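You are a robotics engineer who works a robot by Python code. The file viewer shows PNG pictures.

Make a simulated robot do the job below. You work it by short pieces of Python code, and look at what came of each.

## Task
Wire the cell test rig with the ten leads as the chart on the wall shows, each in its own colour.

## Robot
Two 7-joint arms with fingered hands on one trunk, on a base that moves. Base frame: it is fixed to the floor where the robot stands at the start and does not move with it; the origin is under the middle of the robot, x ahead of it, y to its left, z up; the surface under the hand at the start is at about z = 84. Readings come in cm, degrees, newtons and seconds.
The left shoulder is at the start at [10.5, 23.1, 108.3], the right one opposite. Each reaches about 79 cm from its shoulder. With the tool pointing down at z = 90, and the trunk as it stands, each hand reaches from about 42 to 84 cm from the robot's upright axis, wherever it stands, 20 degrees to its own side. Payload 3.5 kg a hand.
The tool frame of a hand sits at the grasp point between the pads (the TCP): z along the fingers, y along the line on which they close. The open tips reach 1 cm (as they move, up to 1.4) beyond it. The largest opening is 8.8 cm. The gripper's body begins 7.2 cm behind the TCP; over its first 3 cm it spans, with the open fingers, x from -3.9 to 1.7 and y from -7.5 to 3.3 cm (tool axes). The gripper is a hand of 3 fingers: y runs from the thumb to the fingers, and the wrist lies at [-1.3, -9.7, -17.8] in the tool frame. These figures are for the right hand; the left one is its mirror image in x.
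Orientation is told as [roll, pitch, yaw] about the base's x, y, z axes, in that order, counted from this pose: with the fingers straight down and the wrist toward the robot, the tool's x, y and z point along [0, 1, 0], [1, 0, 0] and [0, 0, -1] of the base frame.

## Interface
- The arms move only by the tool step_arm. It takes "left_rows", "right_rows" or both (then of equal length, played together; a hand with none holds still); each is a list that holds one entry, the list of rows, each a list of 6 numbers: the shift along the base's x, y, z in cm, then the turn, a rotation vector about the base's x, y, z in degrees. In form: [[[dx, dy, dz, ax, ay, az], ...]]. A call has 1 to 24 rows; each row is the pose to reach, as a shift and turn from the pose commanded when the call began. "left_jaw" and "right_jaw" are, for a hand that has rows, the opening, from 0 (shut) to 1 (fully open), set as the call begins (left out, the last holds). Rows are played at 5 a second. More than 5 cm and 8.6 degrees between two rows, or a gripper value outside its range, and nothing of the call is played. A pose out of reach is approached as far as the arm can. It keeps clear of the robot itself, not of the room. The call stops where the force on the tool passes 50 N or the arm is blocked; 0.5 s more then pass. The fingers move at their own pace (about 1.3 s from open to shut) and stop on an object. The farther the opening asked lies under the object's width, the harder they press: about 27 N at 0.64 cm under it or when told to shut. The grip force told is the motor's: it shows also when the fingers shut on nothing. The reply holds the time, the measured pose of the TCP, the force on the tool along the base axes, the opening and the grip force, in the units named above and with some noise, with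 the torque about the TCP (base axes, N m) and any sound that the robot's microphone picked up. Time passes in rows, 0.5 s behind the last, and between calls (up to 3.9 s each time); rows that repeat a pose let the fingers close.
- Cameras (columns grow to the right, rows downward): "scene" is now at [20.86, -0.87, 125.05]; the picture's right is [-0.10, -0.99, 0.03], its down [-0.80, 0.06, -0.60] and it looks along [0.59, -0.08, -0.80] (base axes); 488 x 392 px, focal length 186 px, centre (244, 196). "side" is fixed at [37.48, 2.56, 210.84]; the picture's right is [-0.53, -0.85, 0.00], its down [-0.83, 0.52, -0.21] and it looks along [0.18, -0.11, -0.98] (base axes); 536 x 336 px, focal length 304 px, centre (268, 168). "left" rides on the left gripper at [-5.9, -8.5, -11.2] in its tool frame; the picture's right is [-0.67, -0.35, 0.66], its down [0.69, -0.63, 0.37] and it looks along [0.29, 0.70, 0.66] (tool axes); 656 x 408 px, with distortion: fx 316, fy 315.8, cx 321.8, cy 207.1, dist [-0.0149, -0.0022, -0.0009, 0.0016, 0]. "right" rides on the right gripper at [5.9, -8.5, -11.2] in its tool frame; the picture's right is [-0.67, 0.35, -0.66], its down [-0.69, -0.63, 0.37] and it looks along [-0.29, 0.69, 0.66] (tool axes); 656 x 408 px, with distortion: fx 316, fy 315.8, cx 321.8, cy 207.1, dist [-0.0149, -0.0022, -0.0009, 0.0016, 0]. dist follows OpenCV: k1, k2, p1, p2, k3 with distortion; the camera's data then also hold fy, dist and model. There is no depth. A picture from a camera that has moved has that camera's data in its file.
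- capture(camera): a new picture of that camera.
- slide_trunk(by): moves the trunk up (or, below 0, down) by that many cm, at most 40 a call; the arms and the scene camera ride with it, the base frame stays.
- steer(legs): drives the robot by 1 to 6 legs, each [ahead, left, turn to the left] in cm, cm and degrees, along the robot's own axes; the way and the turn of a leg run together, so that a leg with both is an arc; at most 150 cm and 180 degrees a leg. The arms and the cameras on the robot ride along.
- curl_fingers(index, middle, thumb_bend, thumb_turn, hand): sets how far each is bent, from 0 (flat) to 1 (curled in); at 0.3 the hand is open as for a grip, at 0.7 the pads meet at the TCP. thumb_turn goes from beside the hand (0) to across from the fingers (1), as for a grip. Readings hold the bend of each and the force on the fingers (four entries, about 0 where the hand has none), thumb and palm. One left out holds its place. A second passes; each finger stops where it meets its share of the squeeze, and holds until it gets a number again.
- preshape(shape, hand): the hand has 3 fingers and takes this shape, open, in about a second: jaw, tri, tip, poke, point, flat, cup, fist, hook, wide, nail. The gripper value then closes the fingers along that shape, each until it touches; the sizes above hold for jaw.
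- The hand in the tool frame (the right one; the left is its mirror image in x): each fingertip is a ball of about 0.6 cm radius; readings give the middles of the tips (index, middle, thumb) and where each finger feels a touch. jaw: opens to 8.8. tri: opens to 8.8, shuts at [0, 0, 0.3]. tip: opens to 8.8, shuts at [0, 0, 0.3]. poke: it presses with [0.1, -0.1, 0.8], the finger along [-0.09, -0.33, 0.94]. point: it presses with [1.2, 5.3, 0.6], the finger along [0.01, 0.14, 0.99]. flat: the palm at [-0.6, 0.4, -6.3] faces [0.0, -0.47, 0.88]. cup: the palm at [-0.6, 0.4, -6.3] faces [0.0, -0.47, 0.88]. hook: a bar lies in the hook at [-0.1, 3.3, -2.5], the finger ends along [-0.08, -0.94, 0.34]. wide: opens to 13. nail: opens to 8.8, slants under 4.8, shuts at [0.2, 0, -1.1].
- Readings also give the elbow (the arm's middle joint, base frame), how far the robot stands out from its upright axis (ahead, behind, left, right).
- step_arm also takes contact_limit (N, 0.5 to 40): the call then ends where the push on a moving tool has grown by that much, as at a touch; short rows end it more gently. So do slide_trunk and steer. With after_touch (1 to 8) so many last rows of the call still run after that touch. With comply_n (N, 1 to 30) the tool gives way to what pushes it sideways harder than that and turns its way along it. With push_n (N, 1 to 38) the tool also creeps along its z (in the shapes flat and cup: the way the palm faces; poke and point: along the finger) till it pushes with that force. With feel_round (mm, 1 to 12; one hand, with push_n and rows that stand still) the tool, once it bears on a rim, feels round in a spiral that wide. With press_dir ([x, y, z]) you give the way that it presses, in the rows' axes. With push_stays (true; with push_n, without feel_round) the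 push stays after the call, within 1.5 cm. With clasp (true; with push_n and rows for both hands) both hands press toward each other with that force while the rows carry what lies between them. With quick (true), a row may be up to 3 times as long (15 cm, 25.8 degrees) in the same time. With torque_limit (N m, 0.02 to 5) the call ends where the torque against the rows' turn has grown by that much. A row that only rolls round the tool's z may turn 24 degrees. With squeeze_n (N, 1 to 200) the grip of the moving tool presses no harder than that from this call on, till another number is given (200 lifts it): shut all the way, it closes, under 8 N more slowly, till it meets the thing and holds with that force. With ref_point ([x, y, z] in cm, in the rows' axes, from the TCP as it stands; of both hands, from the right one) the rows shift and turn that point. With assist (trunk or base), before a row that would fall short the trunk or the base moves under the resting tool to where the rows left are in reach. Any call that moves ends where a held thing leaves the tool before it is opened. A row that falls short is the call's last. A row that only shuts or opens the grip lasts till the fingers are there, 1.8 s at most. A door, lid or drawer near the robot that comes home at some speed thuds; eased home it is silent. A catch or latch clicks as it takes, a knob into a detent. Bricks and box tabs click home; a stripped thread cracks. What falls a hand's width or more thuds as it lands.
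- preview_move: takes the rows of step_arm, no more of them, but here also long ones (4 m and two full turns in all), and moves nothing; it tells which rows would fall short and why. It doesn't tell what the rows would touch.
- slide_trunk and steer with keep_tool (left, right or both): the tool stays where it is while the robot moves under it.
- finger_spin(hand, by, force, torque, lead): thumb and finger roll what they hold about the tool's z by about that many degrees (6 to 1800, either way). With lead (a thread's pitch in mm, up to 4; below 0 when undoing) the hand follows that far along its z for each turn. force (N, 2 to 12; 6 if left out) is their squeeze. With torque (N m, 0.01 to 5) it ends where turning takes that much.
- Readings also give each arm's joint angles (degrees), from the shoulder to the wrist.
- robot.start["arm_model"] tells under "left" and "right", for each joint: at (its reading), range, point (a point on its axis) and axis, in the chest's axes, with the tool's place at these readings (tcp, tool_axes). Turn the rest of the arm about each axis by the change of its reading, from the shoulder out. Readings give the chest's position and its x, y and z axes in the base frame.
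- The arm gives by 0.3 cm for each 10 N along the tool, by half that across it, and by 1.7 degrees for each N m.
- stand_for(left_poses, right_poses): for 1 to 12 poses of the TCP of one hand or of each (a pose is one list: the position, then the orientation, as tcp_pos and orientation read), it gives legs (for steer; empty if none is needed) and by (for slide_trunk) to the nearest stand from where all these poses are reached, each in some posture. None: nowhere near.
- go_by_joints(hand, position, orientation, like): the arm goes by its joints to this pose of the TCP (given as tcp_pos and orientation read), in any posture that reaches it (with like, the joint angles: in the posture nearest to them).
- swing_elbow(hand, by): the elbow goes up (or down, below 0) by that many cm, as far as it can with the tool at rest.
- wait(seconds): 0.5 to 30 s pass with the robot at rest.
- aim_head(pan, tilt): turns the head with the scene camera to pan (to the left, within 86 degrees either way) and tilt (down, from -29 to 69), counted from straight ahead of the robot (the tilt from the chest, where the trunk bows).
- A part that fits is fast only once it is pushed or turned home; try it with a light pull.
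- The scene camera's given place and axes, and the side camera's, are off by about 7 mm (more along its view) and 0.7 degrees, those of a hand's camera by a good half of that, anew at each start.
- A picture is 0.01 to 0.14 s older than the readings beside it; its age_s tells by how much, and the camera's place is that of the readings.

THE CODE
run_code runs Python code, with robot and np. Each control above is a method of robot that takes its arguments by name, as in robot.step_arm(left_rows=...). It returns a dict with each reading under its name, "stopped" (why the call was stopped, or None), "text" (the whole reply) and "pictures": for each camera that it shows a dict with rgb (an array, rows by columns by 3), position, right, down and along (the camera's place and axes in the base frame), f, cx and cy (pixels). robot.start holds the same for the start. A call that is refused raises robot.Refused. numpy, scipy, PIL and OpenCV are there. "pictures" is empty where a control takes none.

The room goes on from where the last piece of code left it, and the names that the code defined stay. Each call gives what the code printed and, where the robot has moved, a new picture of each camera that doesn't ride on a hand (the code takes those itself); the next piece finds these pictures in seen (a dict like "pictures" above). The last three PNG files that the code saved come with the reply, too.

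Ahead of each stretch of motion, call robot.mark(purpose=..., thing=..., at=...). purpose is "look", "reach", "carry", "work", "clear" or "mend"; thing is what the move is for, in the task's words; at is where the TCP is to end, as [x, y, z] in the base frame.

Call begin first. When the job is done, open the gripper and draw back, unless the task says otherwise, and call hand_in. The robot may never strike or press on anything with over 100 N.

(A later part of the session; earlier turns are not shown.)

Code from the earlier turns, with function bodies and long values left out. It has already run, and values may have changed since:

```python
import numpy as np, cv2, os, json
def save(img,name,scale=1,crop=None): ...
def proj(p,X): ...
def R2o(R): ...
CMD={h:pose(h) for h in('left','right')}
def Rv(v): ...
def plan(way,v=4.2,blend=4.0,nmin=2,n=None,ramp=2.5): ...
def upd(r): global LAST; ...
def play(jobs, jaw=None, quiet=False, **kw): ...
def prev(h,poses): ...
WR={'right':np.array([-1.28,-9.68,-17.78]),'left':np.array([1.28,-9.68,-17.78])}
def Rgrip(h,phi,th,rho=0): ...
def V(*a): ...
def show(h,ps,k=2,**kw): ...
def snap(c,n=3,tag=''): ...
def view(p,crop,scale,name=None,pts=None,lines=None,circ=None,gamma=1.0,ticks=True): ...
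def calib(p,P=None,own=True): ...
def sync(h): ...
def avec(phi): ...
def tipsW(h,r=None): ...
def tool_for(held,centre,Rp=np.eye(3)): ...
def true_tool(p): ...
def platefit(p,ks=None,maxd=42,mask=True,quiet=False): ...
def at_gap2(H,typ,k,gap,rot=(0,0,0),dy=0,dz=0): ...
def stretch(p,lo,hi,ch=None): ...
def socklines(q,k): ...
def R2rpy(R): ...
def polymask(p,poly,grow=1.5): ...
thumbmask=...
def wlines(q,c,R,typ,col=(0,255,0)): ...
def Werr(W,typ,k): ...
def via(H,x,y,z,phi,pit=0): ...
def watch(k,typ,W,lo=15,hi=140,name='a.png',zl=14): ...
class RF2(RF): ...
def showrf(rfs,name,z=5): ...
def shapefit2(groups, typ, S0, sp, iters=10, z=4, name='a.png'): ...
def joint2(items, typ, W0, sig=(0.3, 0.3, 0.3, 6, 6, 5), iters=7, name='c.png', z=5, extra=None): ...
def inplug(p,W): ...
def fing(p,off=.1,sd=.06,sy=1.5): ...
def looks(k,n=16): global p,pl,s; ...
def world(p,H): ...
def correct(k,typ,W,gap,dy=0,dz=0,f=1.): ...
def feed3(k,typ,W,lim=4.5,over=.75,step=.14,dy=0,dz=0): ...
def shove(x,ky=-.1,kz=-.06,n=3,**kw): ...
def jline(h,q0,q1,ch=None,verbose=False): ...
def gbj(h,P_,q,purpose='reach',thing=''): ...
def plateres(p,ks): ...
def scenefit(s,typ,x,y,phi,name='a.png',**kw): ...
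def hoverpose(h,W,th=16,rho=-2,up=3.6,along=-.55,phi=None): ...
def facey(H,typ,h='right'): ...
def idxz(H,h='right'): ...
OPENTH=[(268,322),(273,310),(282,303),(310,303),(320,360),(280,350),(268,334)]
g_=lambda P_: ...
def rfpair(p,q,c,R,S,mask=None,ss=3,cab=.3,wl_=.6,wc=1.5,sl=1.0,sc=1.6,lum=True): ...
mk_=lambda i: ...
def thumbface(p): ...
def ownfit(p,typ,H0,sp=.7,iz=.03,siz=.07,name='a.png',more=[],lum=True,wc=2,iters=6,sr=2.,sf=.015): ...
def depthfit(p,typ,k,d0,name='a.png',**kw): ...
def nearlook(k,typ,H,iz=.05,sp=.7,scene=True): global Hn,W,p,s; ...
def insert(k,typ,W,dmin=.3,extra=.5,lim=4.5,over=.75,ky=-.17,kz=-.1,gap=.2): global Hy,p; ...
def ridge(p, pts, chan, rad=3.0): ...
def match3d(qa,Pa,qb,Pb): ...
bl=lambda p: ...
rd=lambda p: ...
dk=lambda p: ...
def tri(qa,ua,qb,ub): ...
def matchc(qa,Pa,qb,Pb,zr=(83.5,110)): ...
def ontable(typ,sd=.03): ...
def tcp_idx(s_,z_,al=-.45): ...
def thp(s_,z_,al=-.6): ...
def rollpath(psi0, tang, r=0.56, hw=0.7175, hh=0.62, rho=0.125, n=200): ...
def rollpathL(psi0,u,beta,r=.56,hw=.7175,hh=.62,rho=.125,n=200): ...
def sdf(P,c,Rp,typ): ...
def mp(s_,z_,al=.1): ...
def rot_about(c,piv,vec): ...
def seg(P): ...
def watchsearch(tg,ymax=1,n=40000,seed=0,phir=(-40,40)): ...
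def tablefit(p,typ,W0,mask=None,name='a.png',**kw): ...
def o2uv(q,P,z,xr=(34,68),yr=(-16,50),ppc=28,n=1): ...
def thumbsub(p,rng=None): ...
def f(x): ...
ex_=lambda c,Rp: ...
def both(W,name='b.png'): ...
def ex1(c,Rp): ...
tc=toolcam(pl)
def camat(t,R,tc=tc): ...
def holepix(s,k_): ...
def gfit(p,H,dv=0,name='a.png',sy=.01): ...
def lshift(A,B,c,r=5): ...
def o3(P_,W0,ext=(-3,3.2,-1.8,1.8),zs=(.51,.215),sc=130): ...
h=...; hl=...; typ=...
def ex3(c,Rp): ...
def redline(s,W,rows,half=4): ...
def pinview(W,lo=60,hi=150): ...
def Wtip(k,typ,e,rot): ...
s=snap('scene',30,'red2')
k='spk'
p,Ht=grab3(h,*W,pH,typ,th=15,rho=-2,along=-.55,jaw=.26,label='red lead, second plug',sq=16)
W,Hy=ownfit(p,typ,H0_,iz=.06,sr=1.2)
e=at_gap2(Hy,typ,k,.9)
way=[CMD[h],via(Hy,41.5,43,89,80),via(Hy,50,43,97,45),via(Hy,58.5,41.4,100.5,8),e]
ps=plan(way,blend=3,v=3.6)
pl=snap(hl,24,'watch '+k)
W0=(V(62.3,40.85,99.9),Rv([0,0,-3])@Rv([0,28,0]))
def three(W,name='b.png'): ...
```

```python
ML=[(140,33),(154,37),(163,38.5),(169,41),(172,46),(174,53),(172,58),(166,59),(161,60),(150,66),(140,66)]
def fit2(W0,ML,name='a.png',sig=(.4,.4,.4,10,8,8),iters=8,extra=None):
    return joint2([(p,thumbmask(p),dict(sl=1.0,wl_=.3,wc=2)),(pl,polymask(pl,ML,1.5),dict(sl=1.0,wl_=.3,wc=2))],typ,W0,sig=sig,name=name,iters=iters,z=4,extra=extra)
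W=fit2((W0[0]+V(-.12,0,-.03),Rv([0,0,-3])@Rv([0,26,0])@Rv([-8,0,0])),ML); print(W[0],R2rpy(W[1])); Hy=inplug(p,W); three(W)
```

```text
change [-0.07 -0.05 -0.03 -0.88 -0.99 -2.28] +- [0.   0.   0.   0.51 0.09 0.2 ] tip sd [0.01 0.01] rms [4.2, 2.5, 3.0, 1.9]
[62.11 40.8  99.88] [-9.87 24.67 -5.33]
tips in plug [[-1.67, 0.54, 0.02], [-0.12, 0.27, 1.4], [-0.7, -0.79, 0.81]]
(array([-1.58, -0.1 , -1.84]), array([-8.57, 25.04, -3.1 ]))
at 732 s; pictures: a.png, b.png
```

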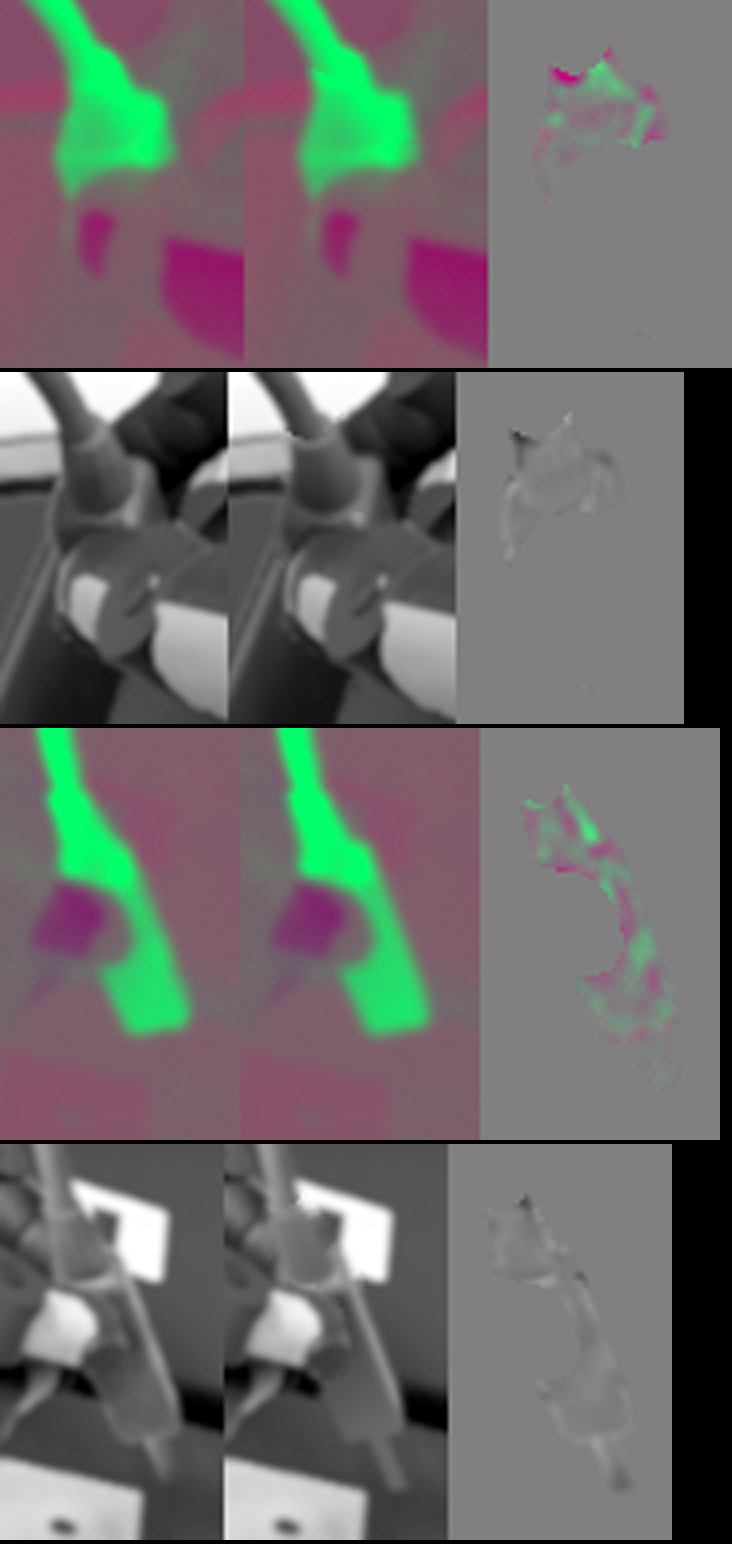

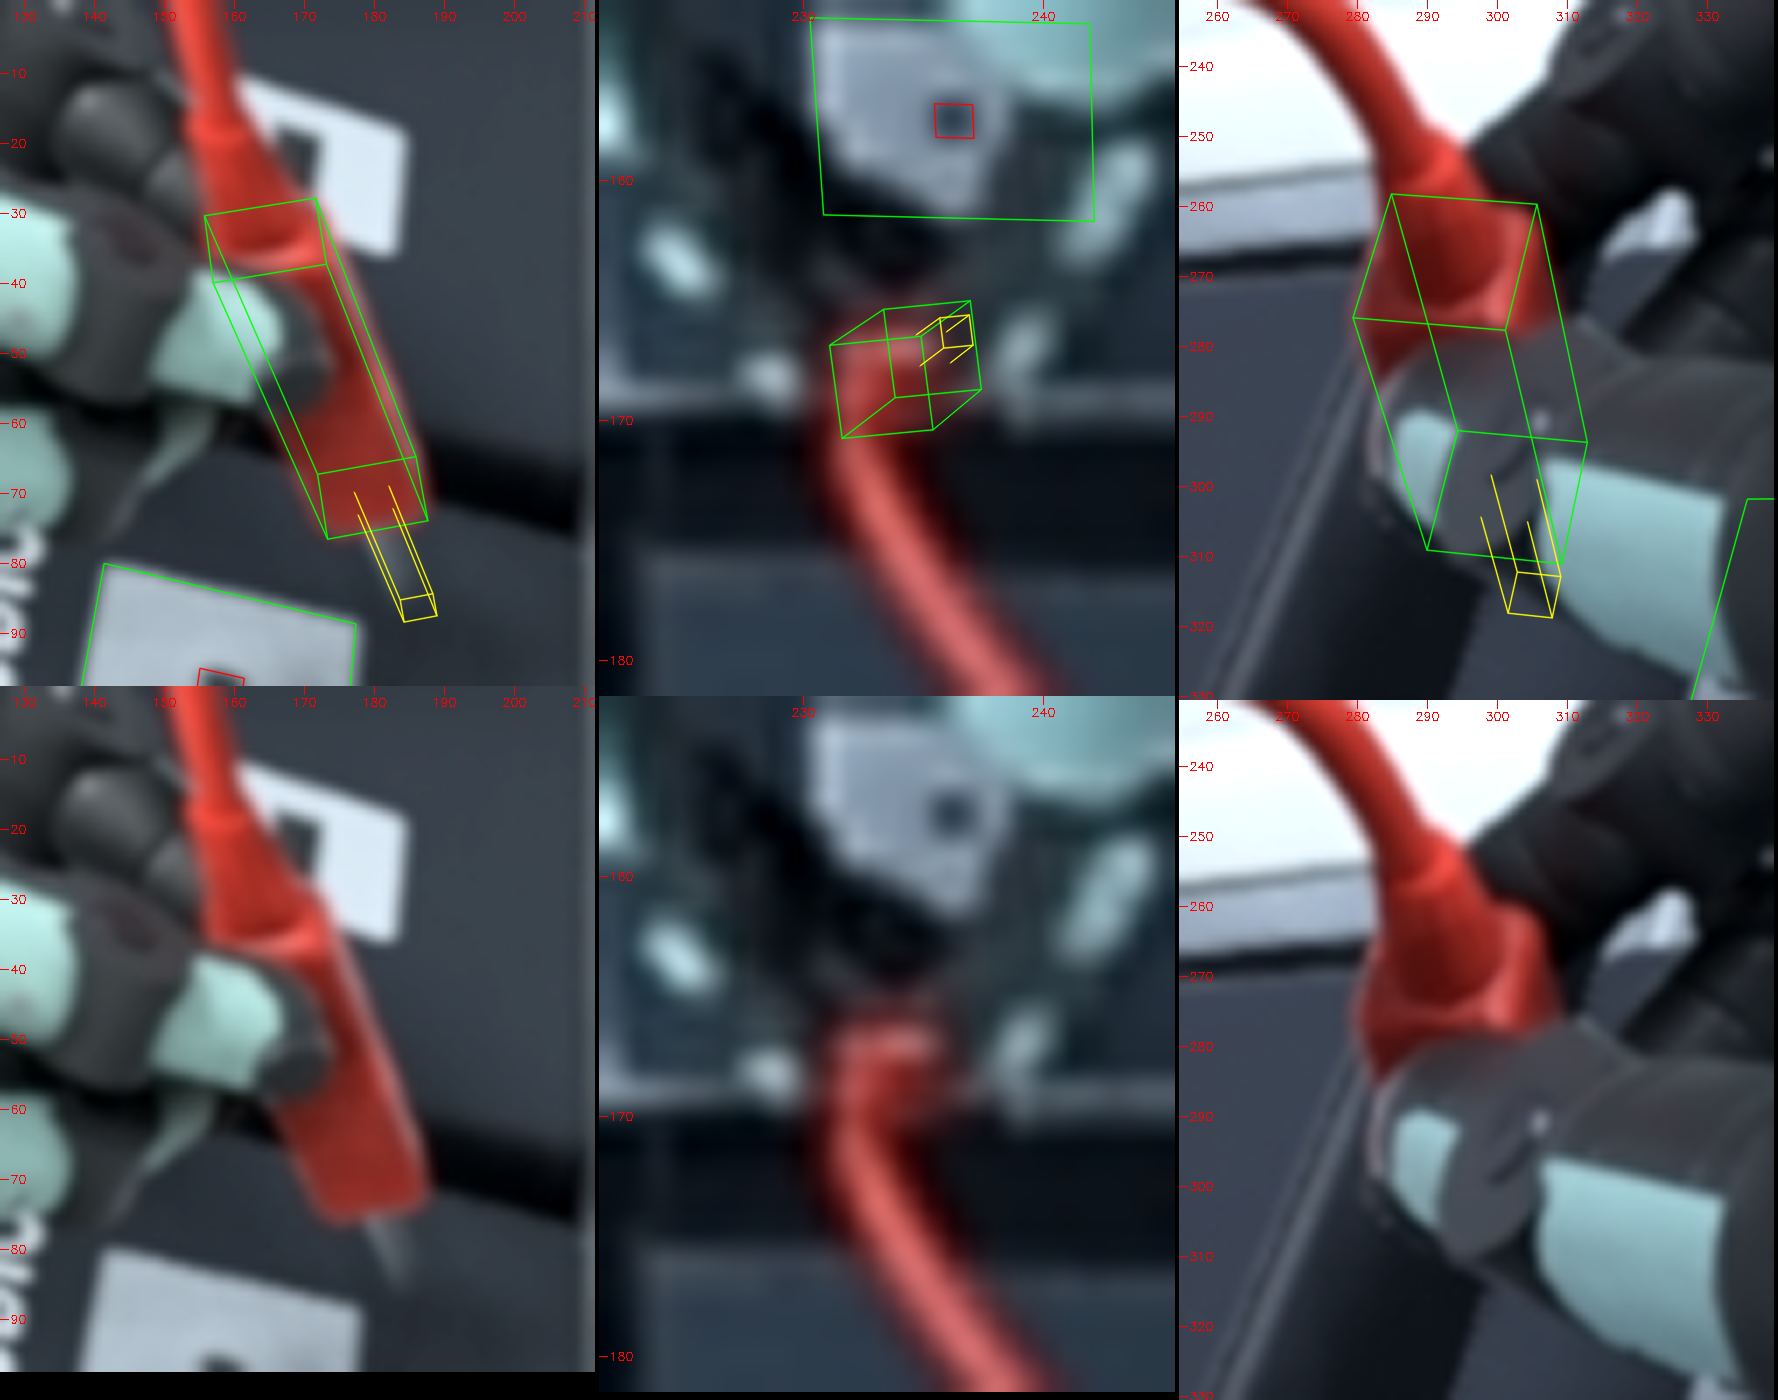

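```python
r=upd(robot.wait(seconds=0.5))
for k_ in('right_fingertips','right_touch','right_finger forces','right_bend','right_wrist_force','right_gripper_width'): print(k_,r.get(k_))
print('tips',((np.array(r['right_fingertips'])-Hy[0])@Hy[1]).round(2).tolist()); print('touch',[((np.array(t_)-Hy[0])@Hy[1]).round(2).tolist() for t_ in r['right_touch'] if t_ is not None and len(t_)==3])
pl2=snap('left',10,'watch'); print(np.abs(pl2['rgb'].astype(float)-pl['rgb'])[10:90,140:195].mean())
save(view(stretch(pl2,10,190),(90,0,230,120),10),'a.png')
```

```text
right_fingertips [[0.57, 0.7, 0.46], [-0.9, 0.4, 0.13], [0.23, -1.06, 0.26]]
right_touch [[0.34, 0.42, 0.43], None, [0.29, -0.74, 0.41]]
right_finger forces [7.4, 0.1, 0.0, 0.0, 7.4, 0.0]
right_bend [0.66, 0.71, 0.66, 1.0]
right_wrist_force [0.5, 0.1, -0.3]
right_gripper_width 0.32
tips [[-1.1, 0.7, 0.28], [-0.19, 0.15, 1.4], [-1.02, -1.11, 0.31]]
touch [[-0.95, 0.38, 0.4], [-0.96, -0.76, 0.22]]
4.178333333333334
at 732 s; pictures: scene, side, a.png
```

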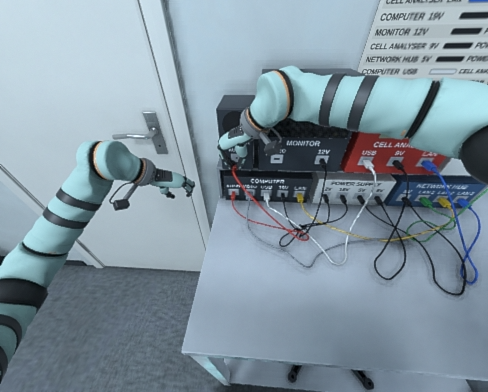

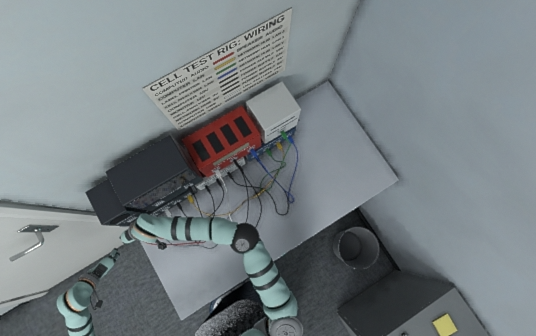

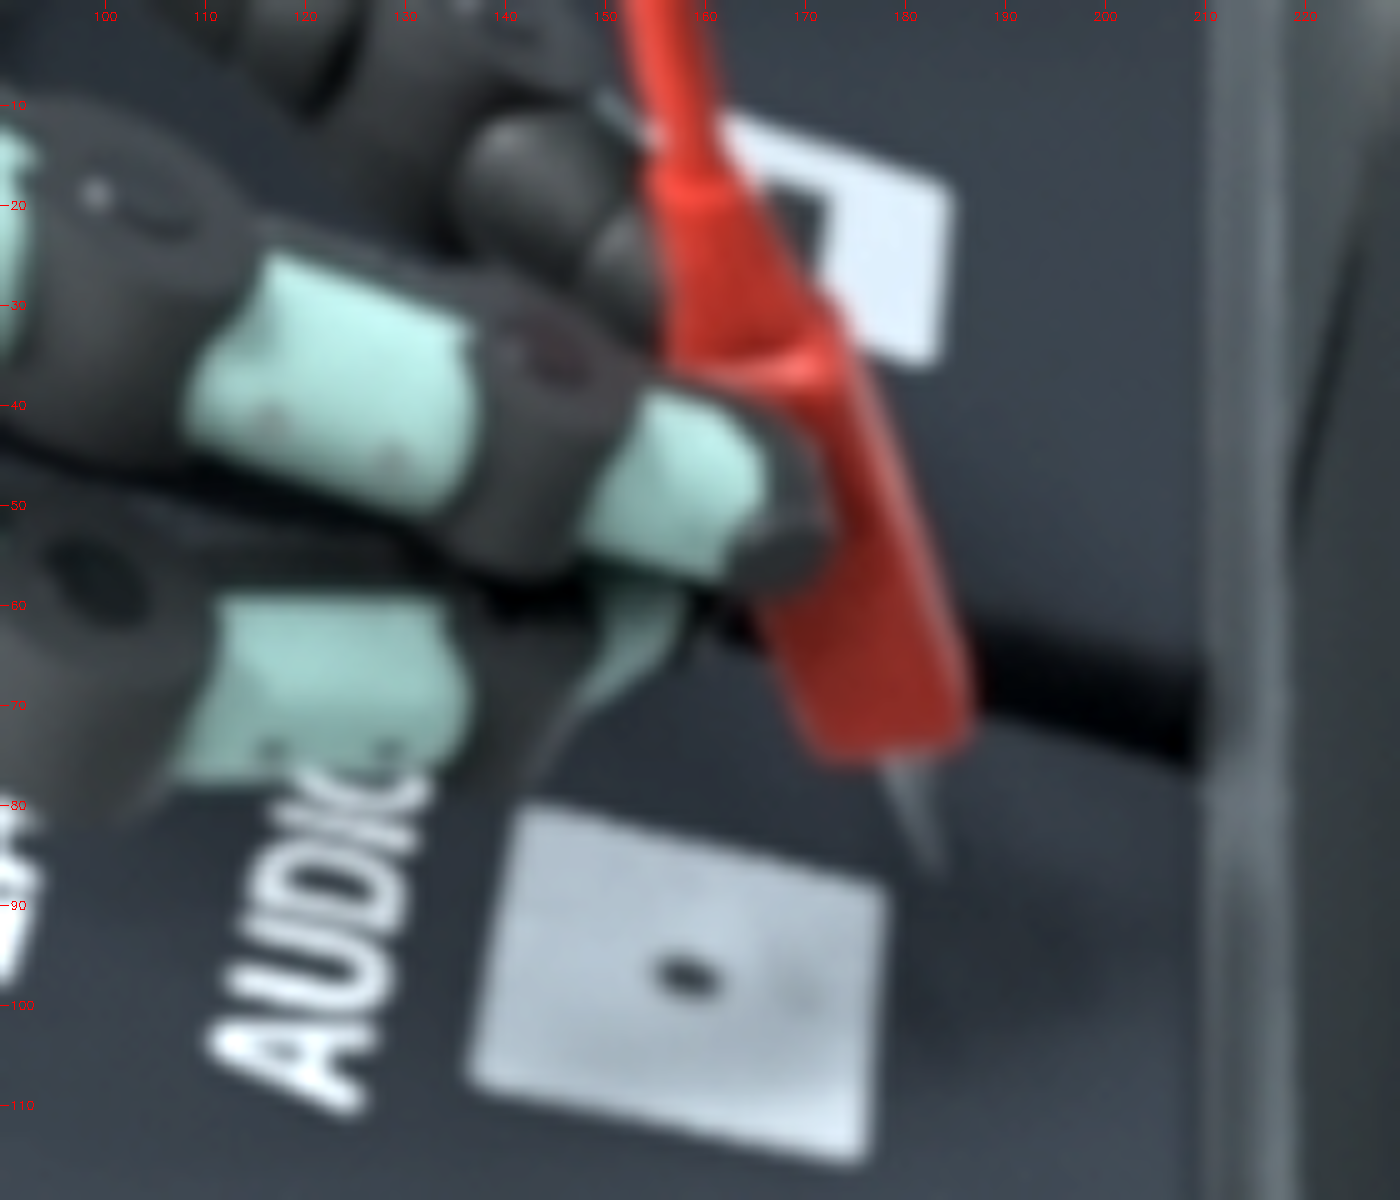

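```python
sync(h)
def viaR(H,x,y,z,phi,pit,roll=0): return tool_for(H,V(x,y,z),Rv([0,0,phi])@Rv([0,pit,0])@Rv([roll,0,0]))
land=viaR(Hy,45.5,43,85.5,55,9,-3)
way=[CMD[h],viaR(Hy,57,41.8,99,5,22,-9),viaR(Hy,48,43,91,45,12,-4),land]
ps=plan(way,blend=4,v=3.4); show(h,ps); rr=prev(h,ps); print('camera',land[0]+land[1]@tc['position'],R2o(land[1]))
```

```text
[ 59.   41.3 100.6] [119.  39. -84.  77. -82.  57. 133.] 0.0 el [ 39.   7. 117.] wr [ 55.  32. 118.]
[54.7 41.9 98.6] [113.  43. -80.  88. -82.  53. 126.] 0.0 el [ 39.   5. 115.] wr [ 52.  31. 115.]
[51.8 42.1 96. ] [107.  44. -77.  94. -78.  51. 113.] 0.0 el [ 40.   3. 112.] wr [ 51.  30. 112.]
[49.  42.3 93.4] [101.  44. -74.  97. -74.  52.  97.] 0.0 el [ 40.   2. 109.] wr [ 50.  29. 109.]
[46.1 42.3 88.9] [ 93.  42. -73.  98. -72.  54.  79.] 0.0 el [ 40.   2. 105.] wr [ 50.  29. 104.]
[45.1 42.3 86.5] [ 89.  41. -73.  98. -72.  55.  72.] 0.0 el [ 39.   2. 103.] wr [ 49.  29. 101.]
12 rows; max step 3.26 6.48 6.48
every row is in reach
right fingertips at the last pose, as now bent (base frame): [[44.4, 42.6, 86.1], [45.4, 43.2, 87.0], [45.9, 41.7, 86.0]]
camera [45.22 28.53 91.73] [-30.71  -7.68 142.03]
at 732 s; pictures: scene, side
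```

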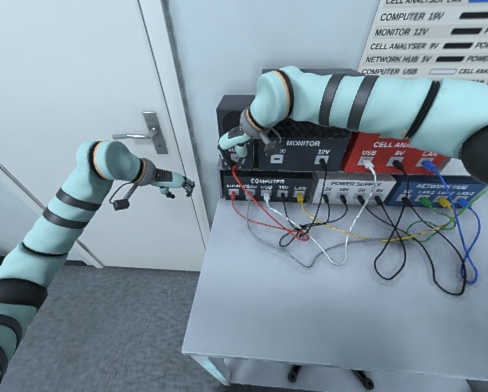

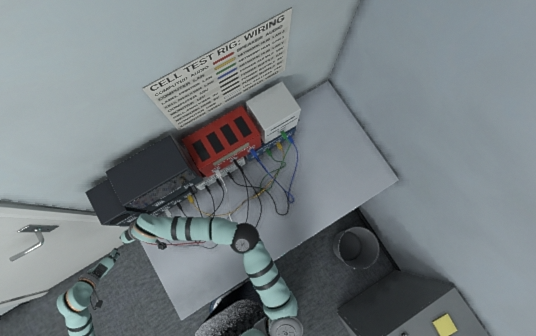

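```python
land=viaR(Hy,44,43,85.7,50,9,-3)
way=[CMD[h],viaR(Hy,57,41.8,99,5,22,-9),viaR(Hy,47,43,91,42,12,-4),land]
ps=plan(way,blend=4,v=3.2)
robot.mark(purpose='mend',thing='lay the slipped red plug down to grip it anew',at=[round(float(x),1) for x in land[0]-V(0,0,1)])
r=play({h:ps},quiet=True)
r=play({h:[(land[0]-V(0,0,z),land[1]) for z in(.4,.8,1.1,1.4)]},contact_limit=2.5); print(tipsW(h))
p=snap(h,16,'laid red2'); s=snap('scene',16,'laid red2'); platefit(s,maxd=90,mask=False,quiet=True); W=world(p,Hy); print(W[0],R2rpy(W[1]))
save(np.hstack([view(stretch(p,10,220),(245,215,355,325),8,lines=wlines(calib(p),*W,typ)),view(stretch(p,10,220),(245,215,355,325),8)]),'a.png')
save(view(stretch(s,5,230),(190,170,350,310),8),'b.png')
```

```text
right tcp [43.5, 42.45, 85.58] [-30.5, -8.0, 136.7] F [1.5, -0.4, 4.7] M [0.09, -0.01, -0.03] w 0.36 g 14.2 ff [11.0, 4.9, 0.0, 0.0, 13.6, 0.0]
   q [91.7, 43.9, -78.9, 105.0, -71.8, 42.4, 84.5] elbow [39.14, 0.93, 104.82] tips [[0.99, 0.62, 0.39], [-0.91, 0.17, 0.04], [-0.06, -0.95, 0.15]]
   stopped: stopped in row 4 (right hand): the force on the tool changed by as much as was asked; the commanded pose now lies on the row's line, as far along as the tool got | clock: 737.5 | right joints allow a turn about the tool's z of: [20.0, -190.0] | stopped in row 4 (right hand): the force on the tool changed by as much as was asked; the commanded pose now lies on the row's line, as far along as the tool got
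[[42.52 42.47 84.84]
 [43.97 43.11 86.03]
 [44.26 41.91 85.35]]
[43.96 43.14 84.58] [-2.67  9.19 49.75]
at 738 s; pictures: scene, side, a.png, b.png
```

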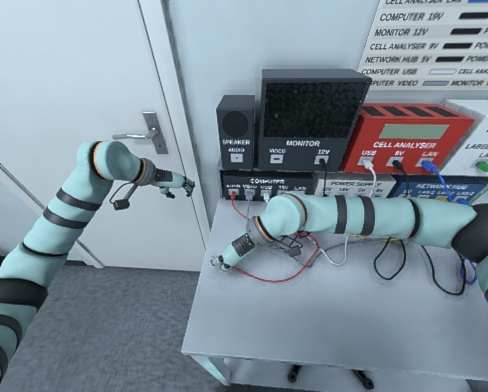

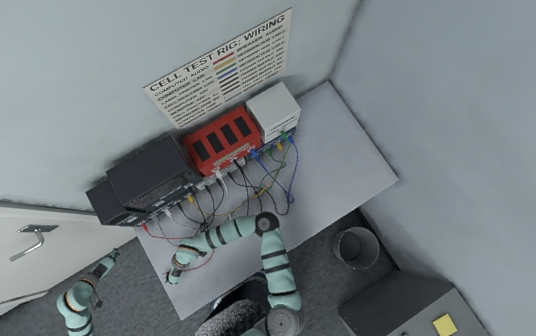

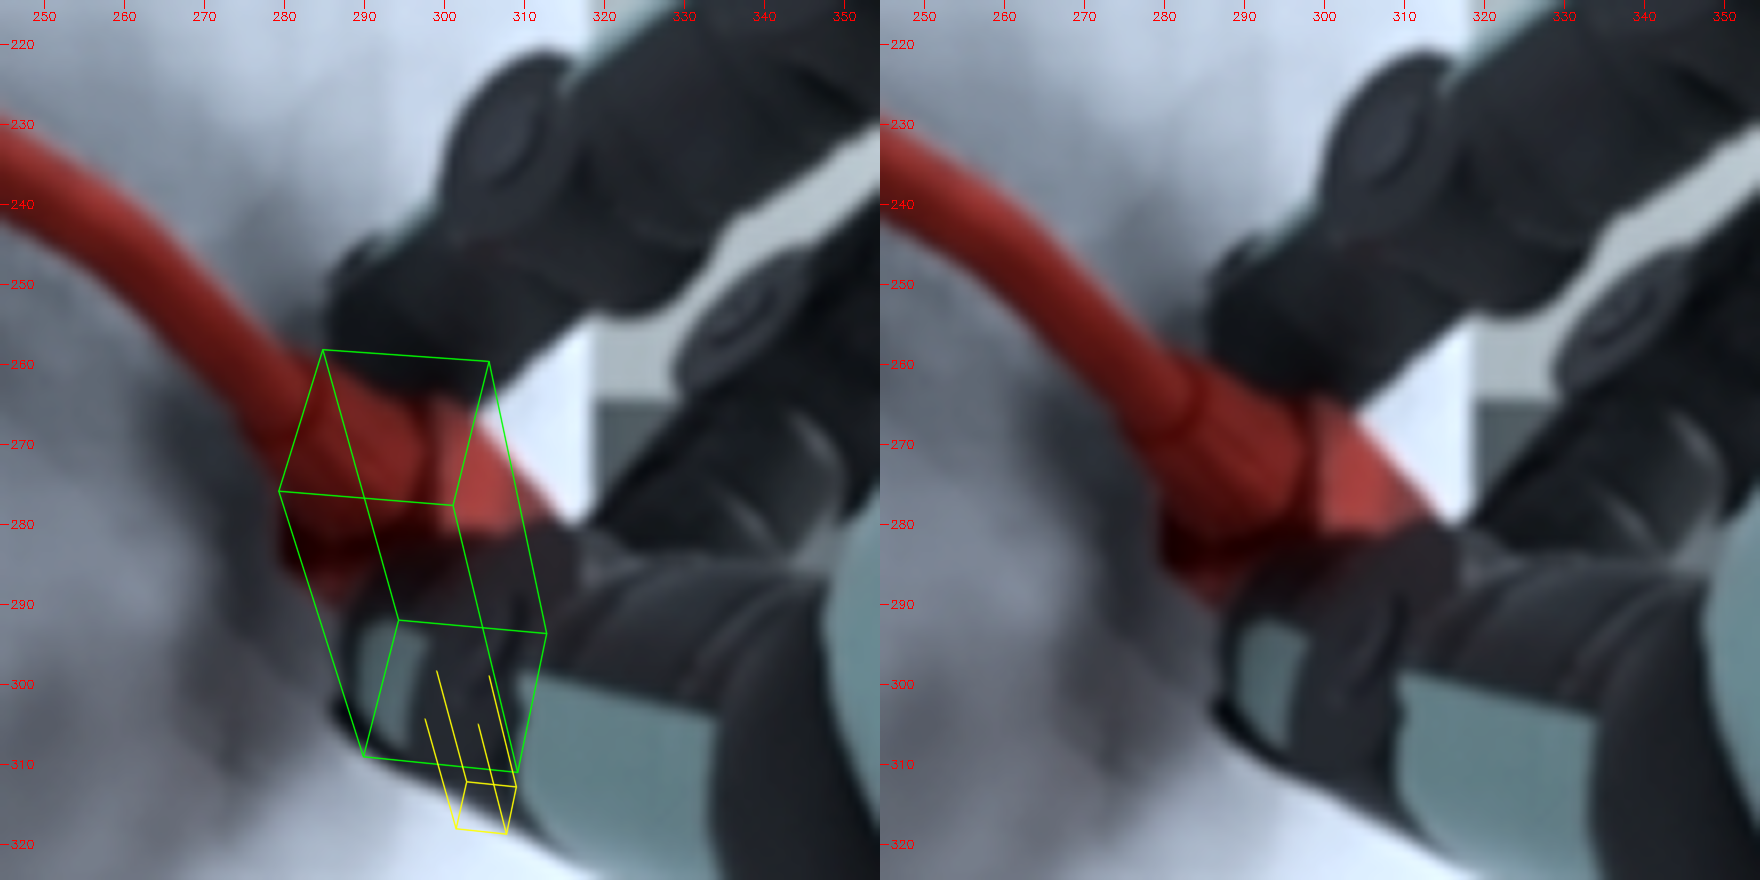

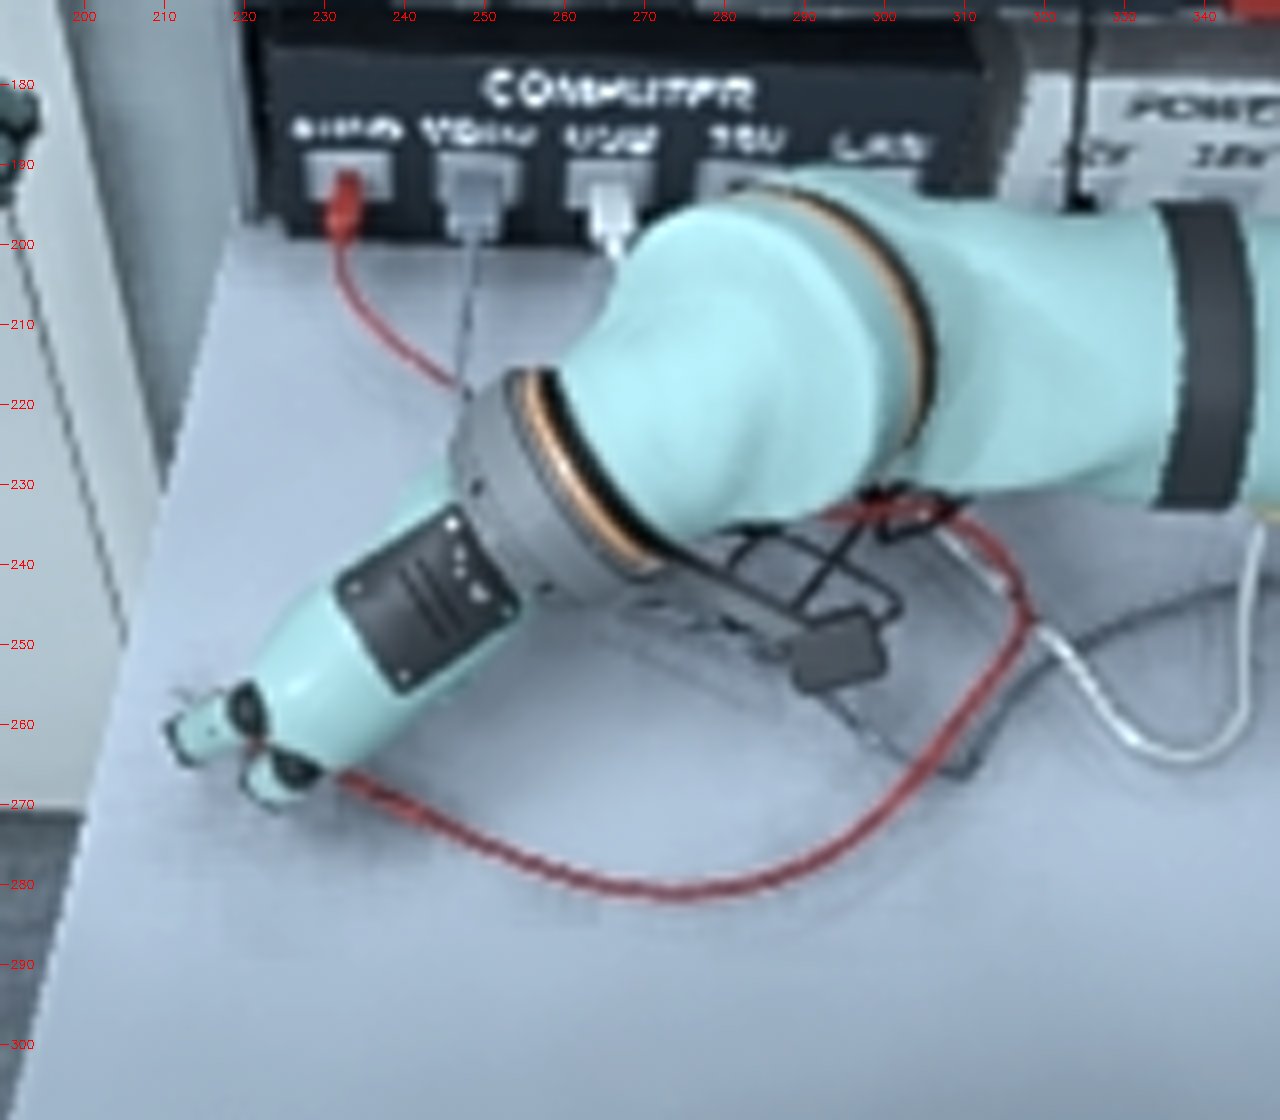

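```python
Wl=(V(43.9,43.1,84.72),Rv([0,0,60])); hov=hoverpose(h,Wl,th=13.5,rho=-2,up=3.4); c=CMD[h]
ps=[c,c]+plan([c,(c[0]+V(0,0,1.3),c[1]),hov],blend=1,v=3.4)
robot.mark(purpose='mend',thing='grip the red plug anew',at=[round(float(x),1) for x in hov[0]])
r=play({h:ps},jaw={h:.34}); pH=p=snap(h,24,'hover red2b'); s=snap('scene',16,'red2b'); platefit(s,maxd=90,mask=False,quiet=True)
save(np.hstack([view(stretch(p,10,220),(190,220,320,350),7,lines=wlines(calib(p),*Wl,typ)),view(stretch(p,10,220),(190,220,320,350),7)]),'b.png')
```

```text
right tcp [43.69, 42.49, 88.38] [-13.5, -2.1, 150.2] F [-0.4, -0.3, 0.1] M [0.02, 0.01, -0.01] w 3.12 g 0.1 ff [0.0, 0.0, 0.0, 0.1, 0.0, 0.1]
   q [104.9, 33.7, -82.3, 87.6, -67.1, 74.6, 68.0] elbow [40.78, 7.7, 109.83] tips [[0.53, 2.11, 0.41], [-0.93, 2.13, 0.28], [0.02, -2.2, 0.16]]
   stopped: None | clock: 741.3 | right joints allow a turn about the tool's z of: [50.0, -360.0]
at 741 s; pictures: scene, side, b.png
```

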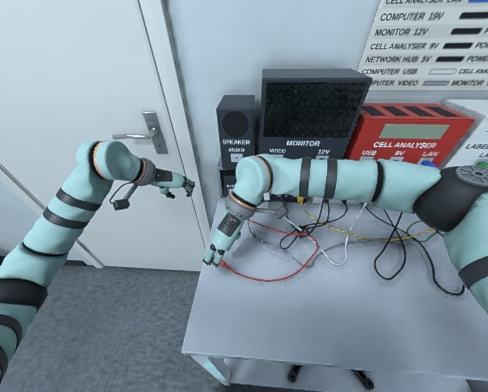

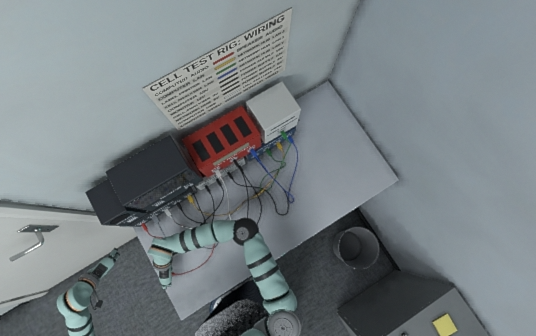

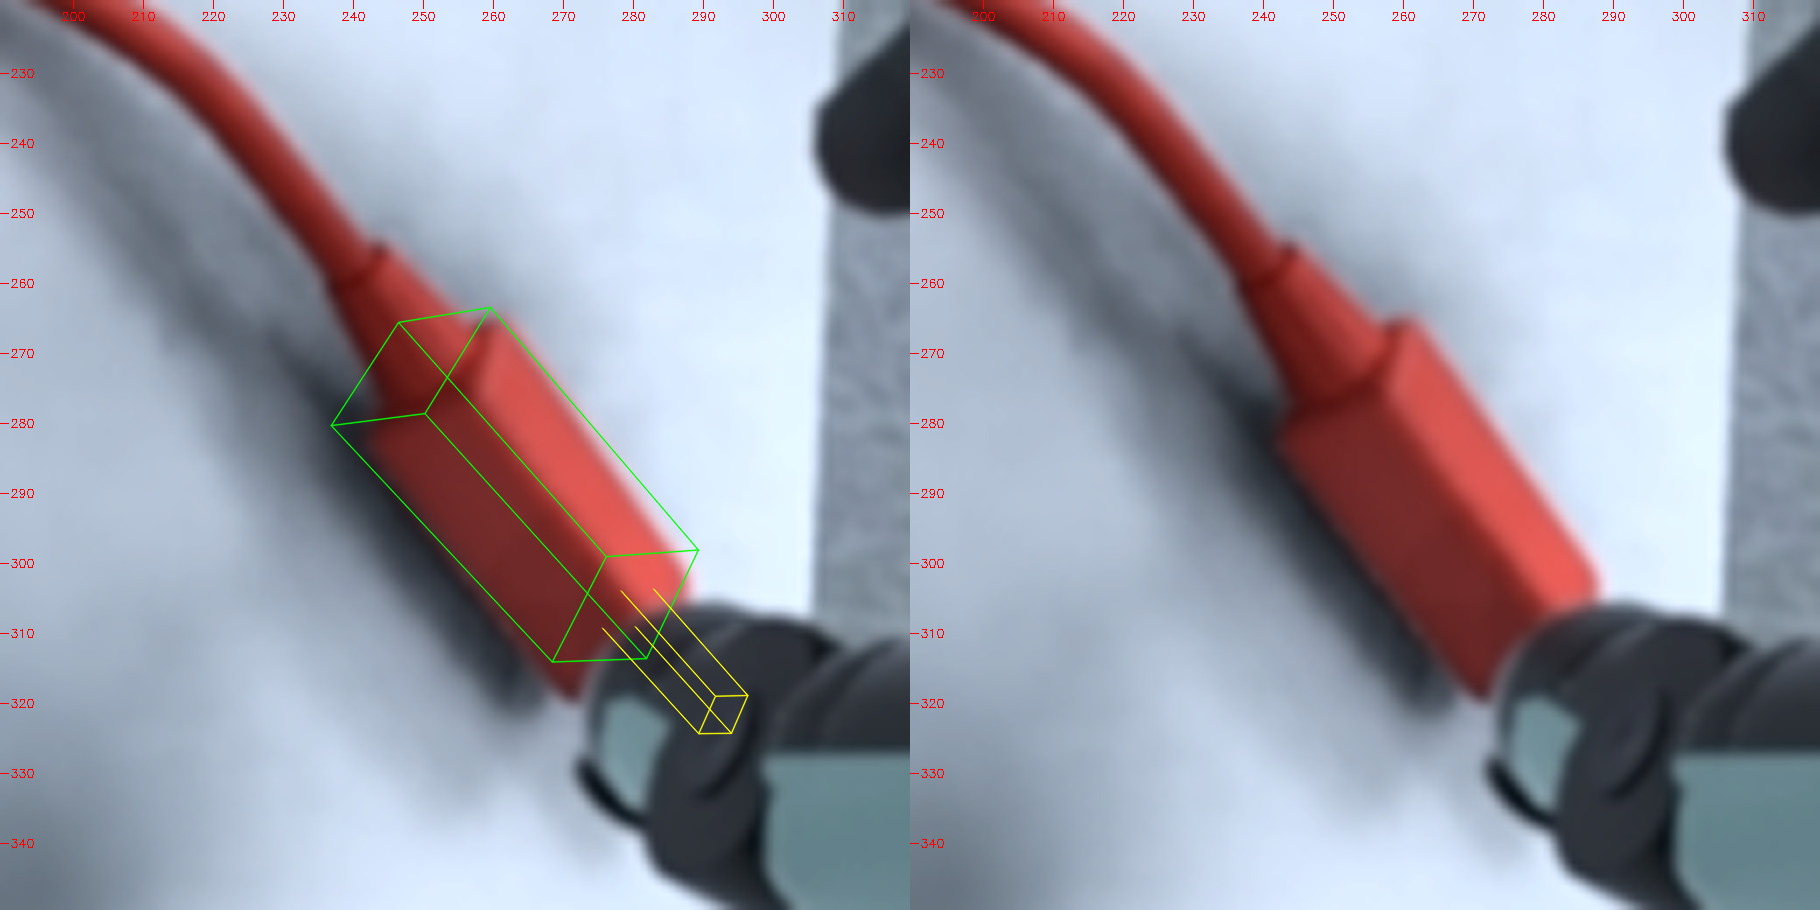

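```python
m=polymask(p,OPENTH,2)
W0=(V(44.05,43.3,84.9),Rv([0,0,58])@Rv([0,3,0])@Rv([-20,0,0]))
W=joint2([(p,m,dict(sl=1.0,wl_=.4,wc=2))],typ,W0,sig=(.5,.5,.4,15,6,8),name='a.png',iters=9,extra=ontable(typ,.04)); print(W[0],R2rpy(W[1]))
save(np.hstack([view(stretch(p,10,220),(215,235,315,335),9,lines=wlines(calib(p),*W,typ)),view(stretch(p,10,220),(215,235,315,335),9)]),'b.png')
```

```text
change [-0.05 -0.03 -0.14 -9.33 -2.26 -7.18] +- [0.01 0.01 0.01 0.38 0.26 0.48] tip sd [0.03 0.02] rms [2.3, 1.2]
[44.08 43.22 84.78] [-29.39  -2.05  52.42]
at 741 s; pictures: a.png, b.png
```

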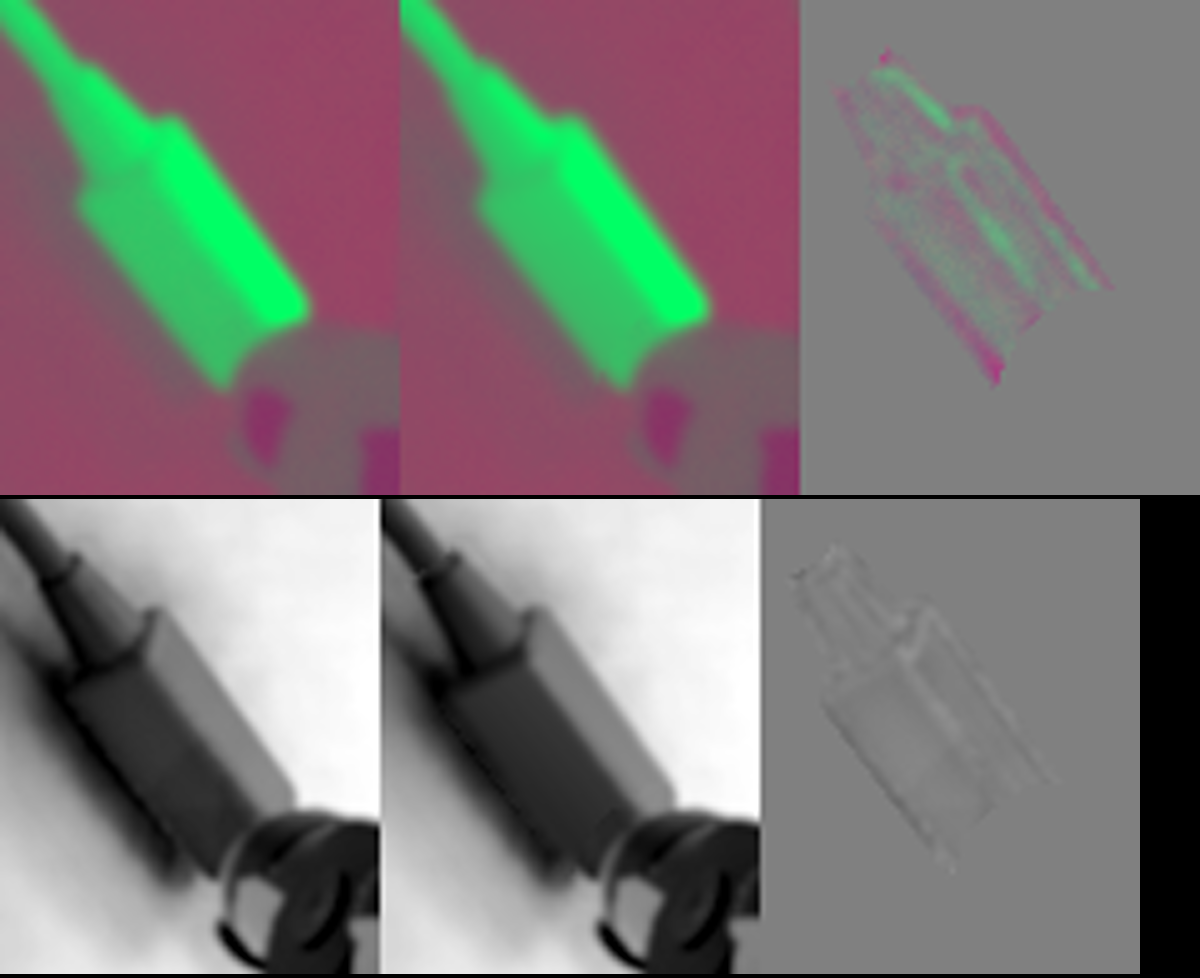

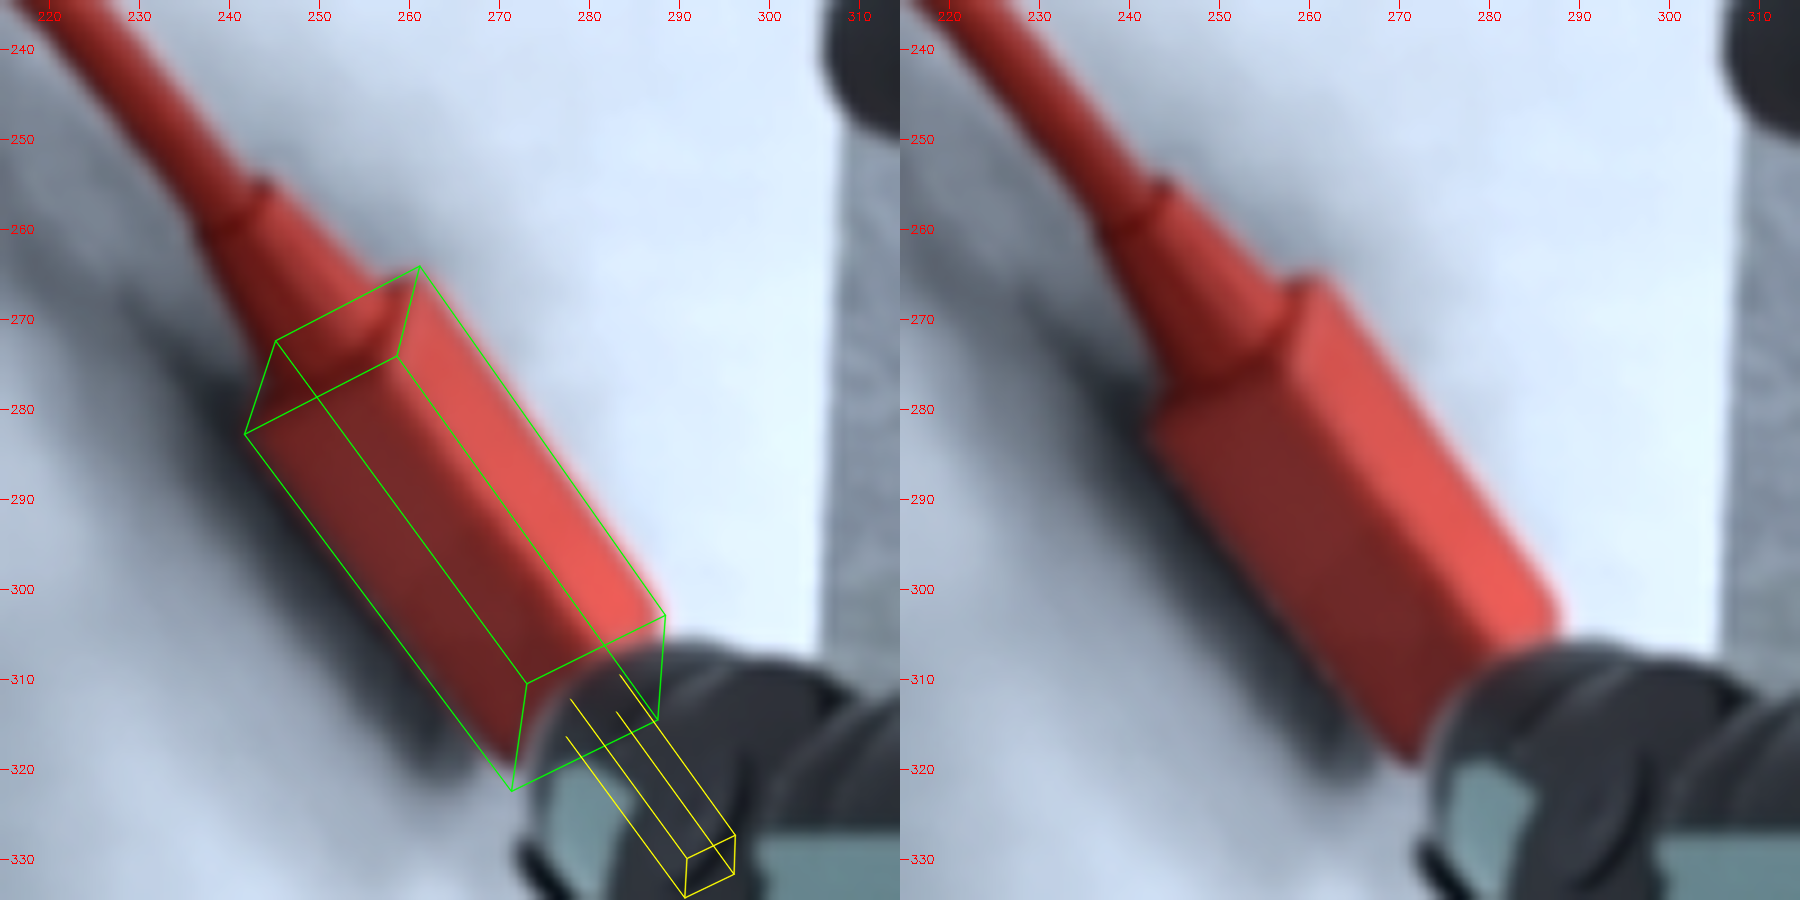

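```python
phi=54; off=CMD[h][0]-true_tool(pH)[0]; a_=avec(phi); l_=np.cross([0,0,1],a_); c0=V(W[0][0]+.03,W[0][1]+.08,0)
R1=Rgrip(h,phi,13.5,8); R2=Rgrip(h,phi,13.5,-4)
g=c0+(-.45-.3*np.sin(np.radians(13.5)))*a_+l_*(-.1)+off*[1,1,0]
robot.mark(purpose='mend',thing='grip the red plug anew',at=[round(g[0],1),round(g[1],1),85.1])
ps=plan([CMD[h],(g+[0,0,86.9],R1),(g+[0,0,84.7],R1)],blend=1.5,v=0.8,ramp=1)
r=play({h:ps},jaw={h:.25},contact_limit=2.5); print('tips',tipsW(h))
if abs(tipsW(h)[:,2].min()-84.78)<.3:
    c_=CMD[h]; r=play({h:[c_]*2},jaw={h:0},squeeze_n=4); print('tips',tipsW(h),r.get(h+'_touch'))
p=snap(h,12,'light red2b'); save(np.hstack([view(stretch(p,10,220),(255,215,365,325),8,lines=wlines(calib(p),W[0]+V(0,0,.08),W[1],typ)),view(stretch(p,10,220),(255,215,365,325),8)]),'b.png')
```

```text
right tcp [43.81, 42.84, 85.46] [-13.5, 8.0, 144.2] F [0.3, -0.7, 0.2] M [0.02, 0.02, 0.05] w 2.14 g 0.0 ff [0.2, 0.0, 0.0, 0.1, 0.1, 0.0]
   q [107.8, 32.8, -87.8, 93.3, -75.7, 63.9, 84.4] elbow [40.57, 8.93, 110.52] tips [[0.51, 1.68, 0.33], [-0.88, 1.63, 0.32], [-0.01, -1.75, 0.19]]
   stopped: stopped in row 11 (right hand): the force on the tool changed by as much as was asked; the commanded pose now lies on the row's line, as far along as the tool got | clock: 744.2 | right joints allow a turn about the tool's z of: [30.0, -90.0] | stopped in row 11 (right hand): the force on the tool changed by as much as was asked; the commanded pose now lies on the row's line, as far along as the tool got
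tips [[42.27 43.44 84.79]
 [43.06 44.53 85.13]
 [45.27 41.86 85.52]]
right tcp [43.78, 42.85, 85.47] [-13.5, 8.0, 144.2] F [-0.8, 0.2, 0.6] M [0.03, 0.04, -0.01] w 0.44 g 3.9 ff [3.2, 1.2, 0.0, 0.0, 4.6, 0.0]
   q [107.8, 32.8, -87.8, 93.3, -75.7, 63.8, 84.4] elbow [40.57, 8.93, 110.52] tips [[0.54, 0.81, 0.43], [-0.98, 0.88, 0.37], [-0.11, -1.18, 0.3]]
   stopped: None | clock: 745.5 | right joints allow a turn about the tool's z of: [30.0, -90.0]
tips [[42.94 42.93 84.82]
 [43.7  44.19 85.22]
 [44.86 42.29 85.37]] [[0.5, 0.41, 0.52], [-0.96, 0.51, 0.5], [-0.01, -0.7, 0.32]]
at 746 s; pictures: scene, side, b.png
```

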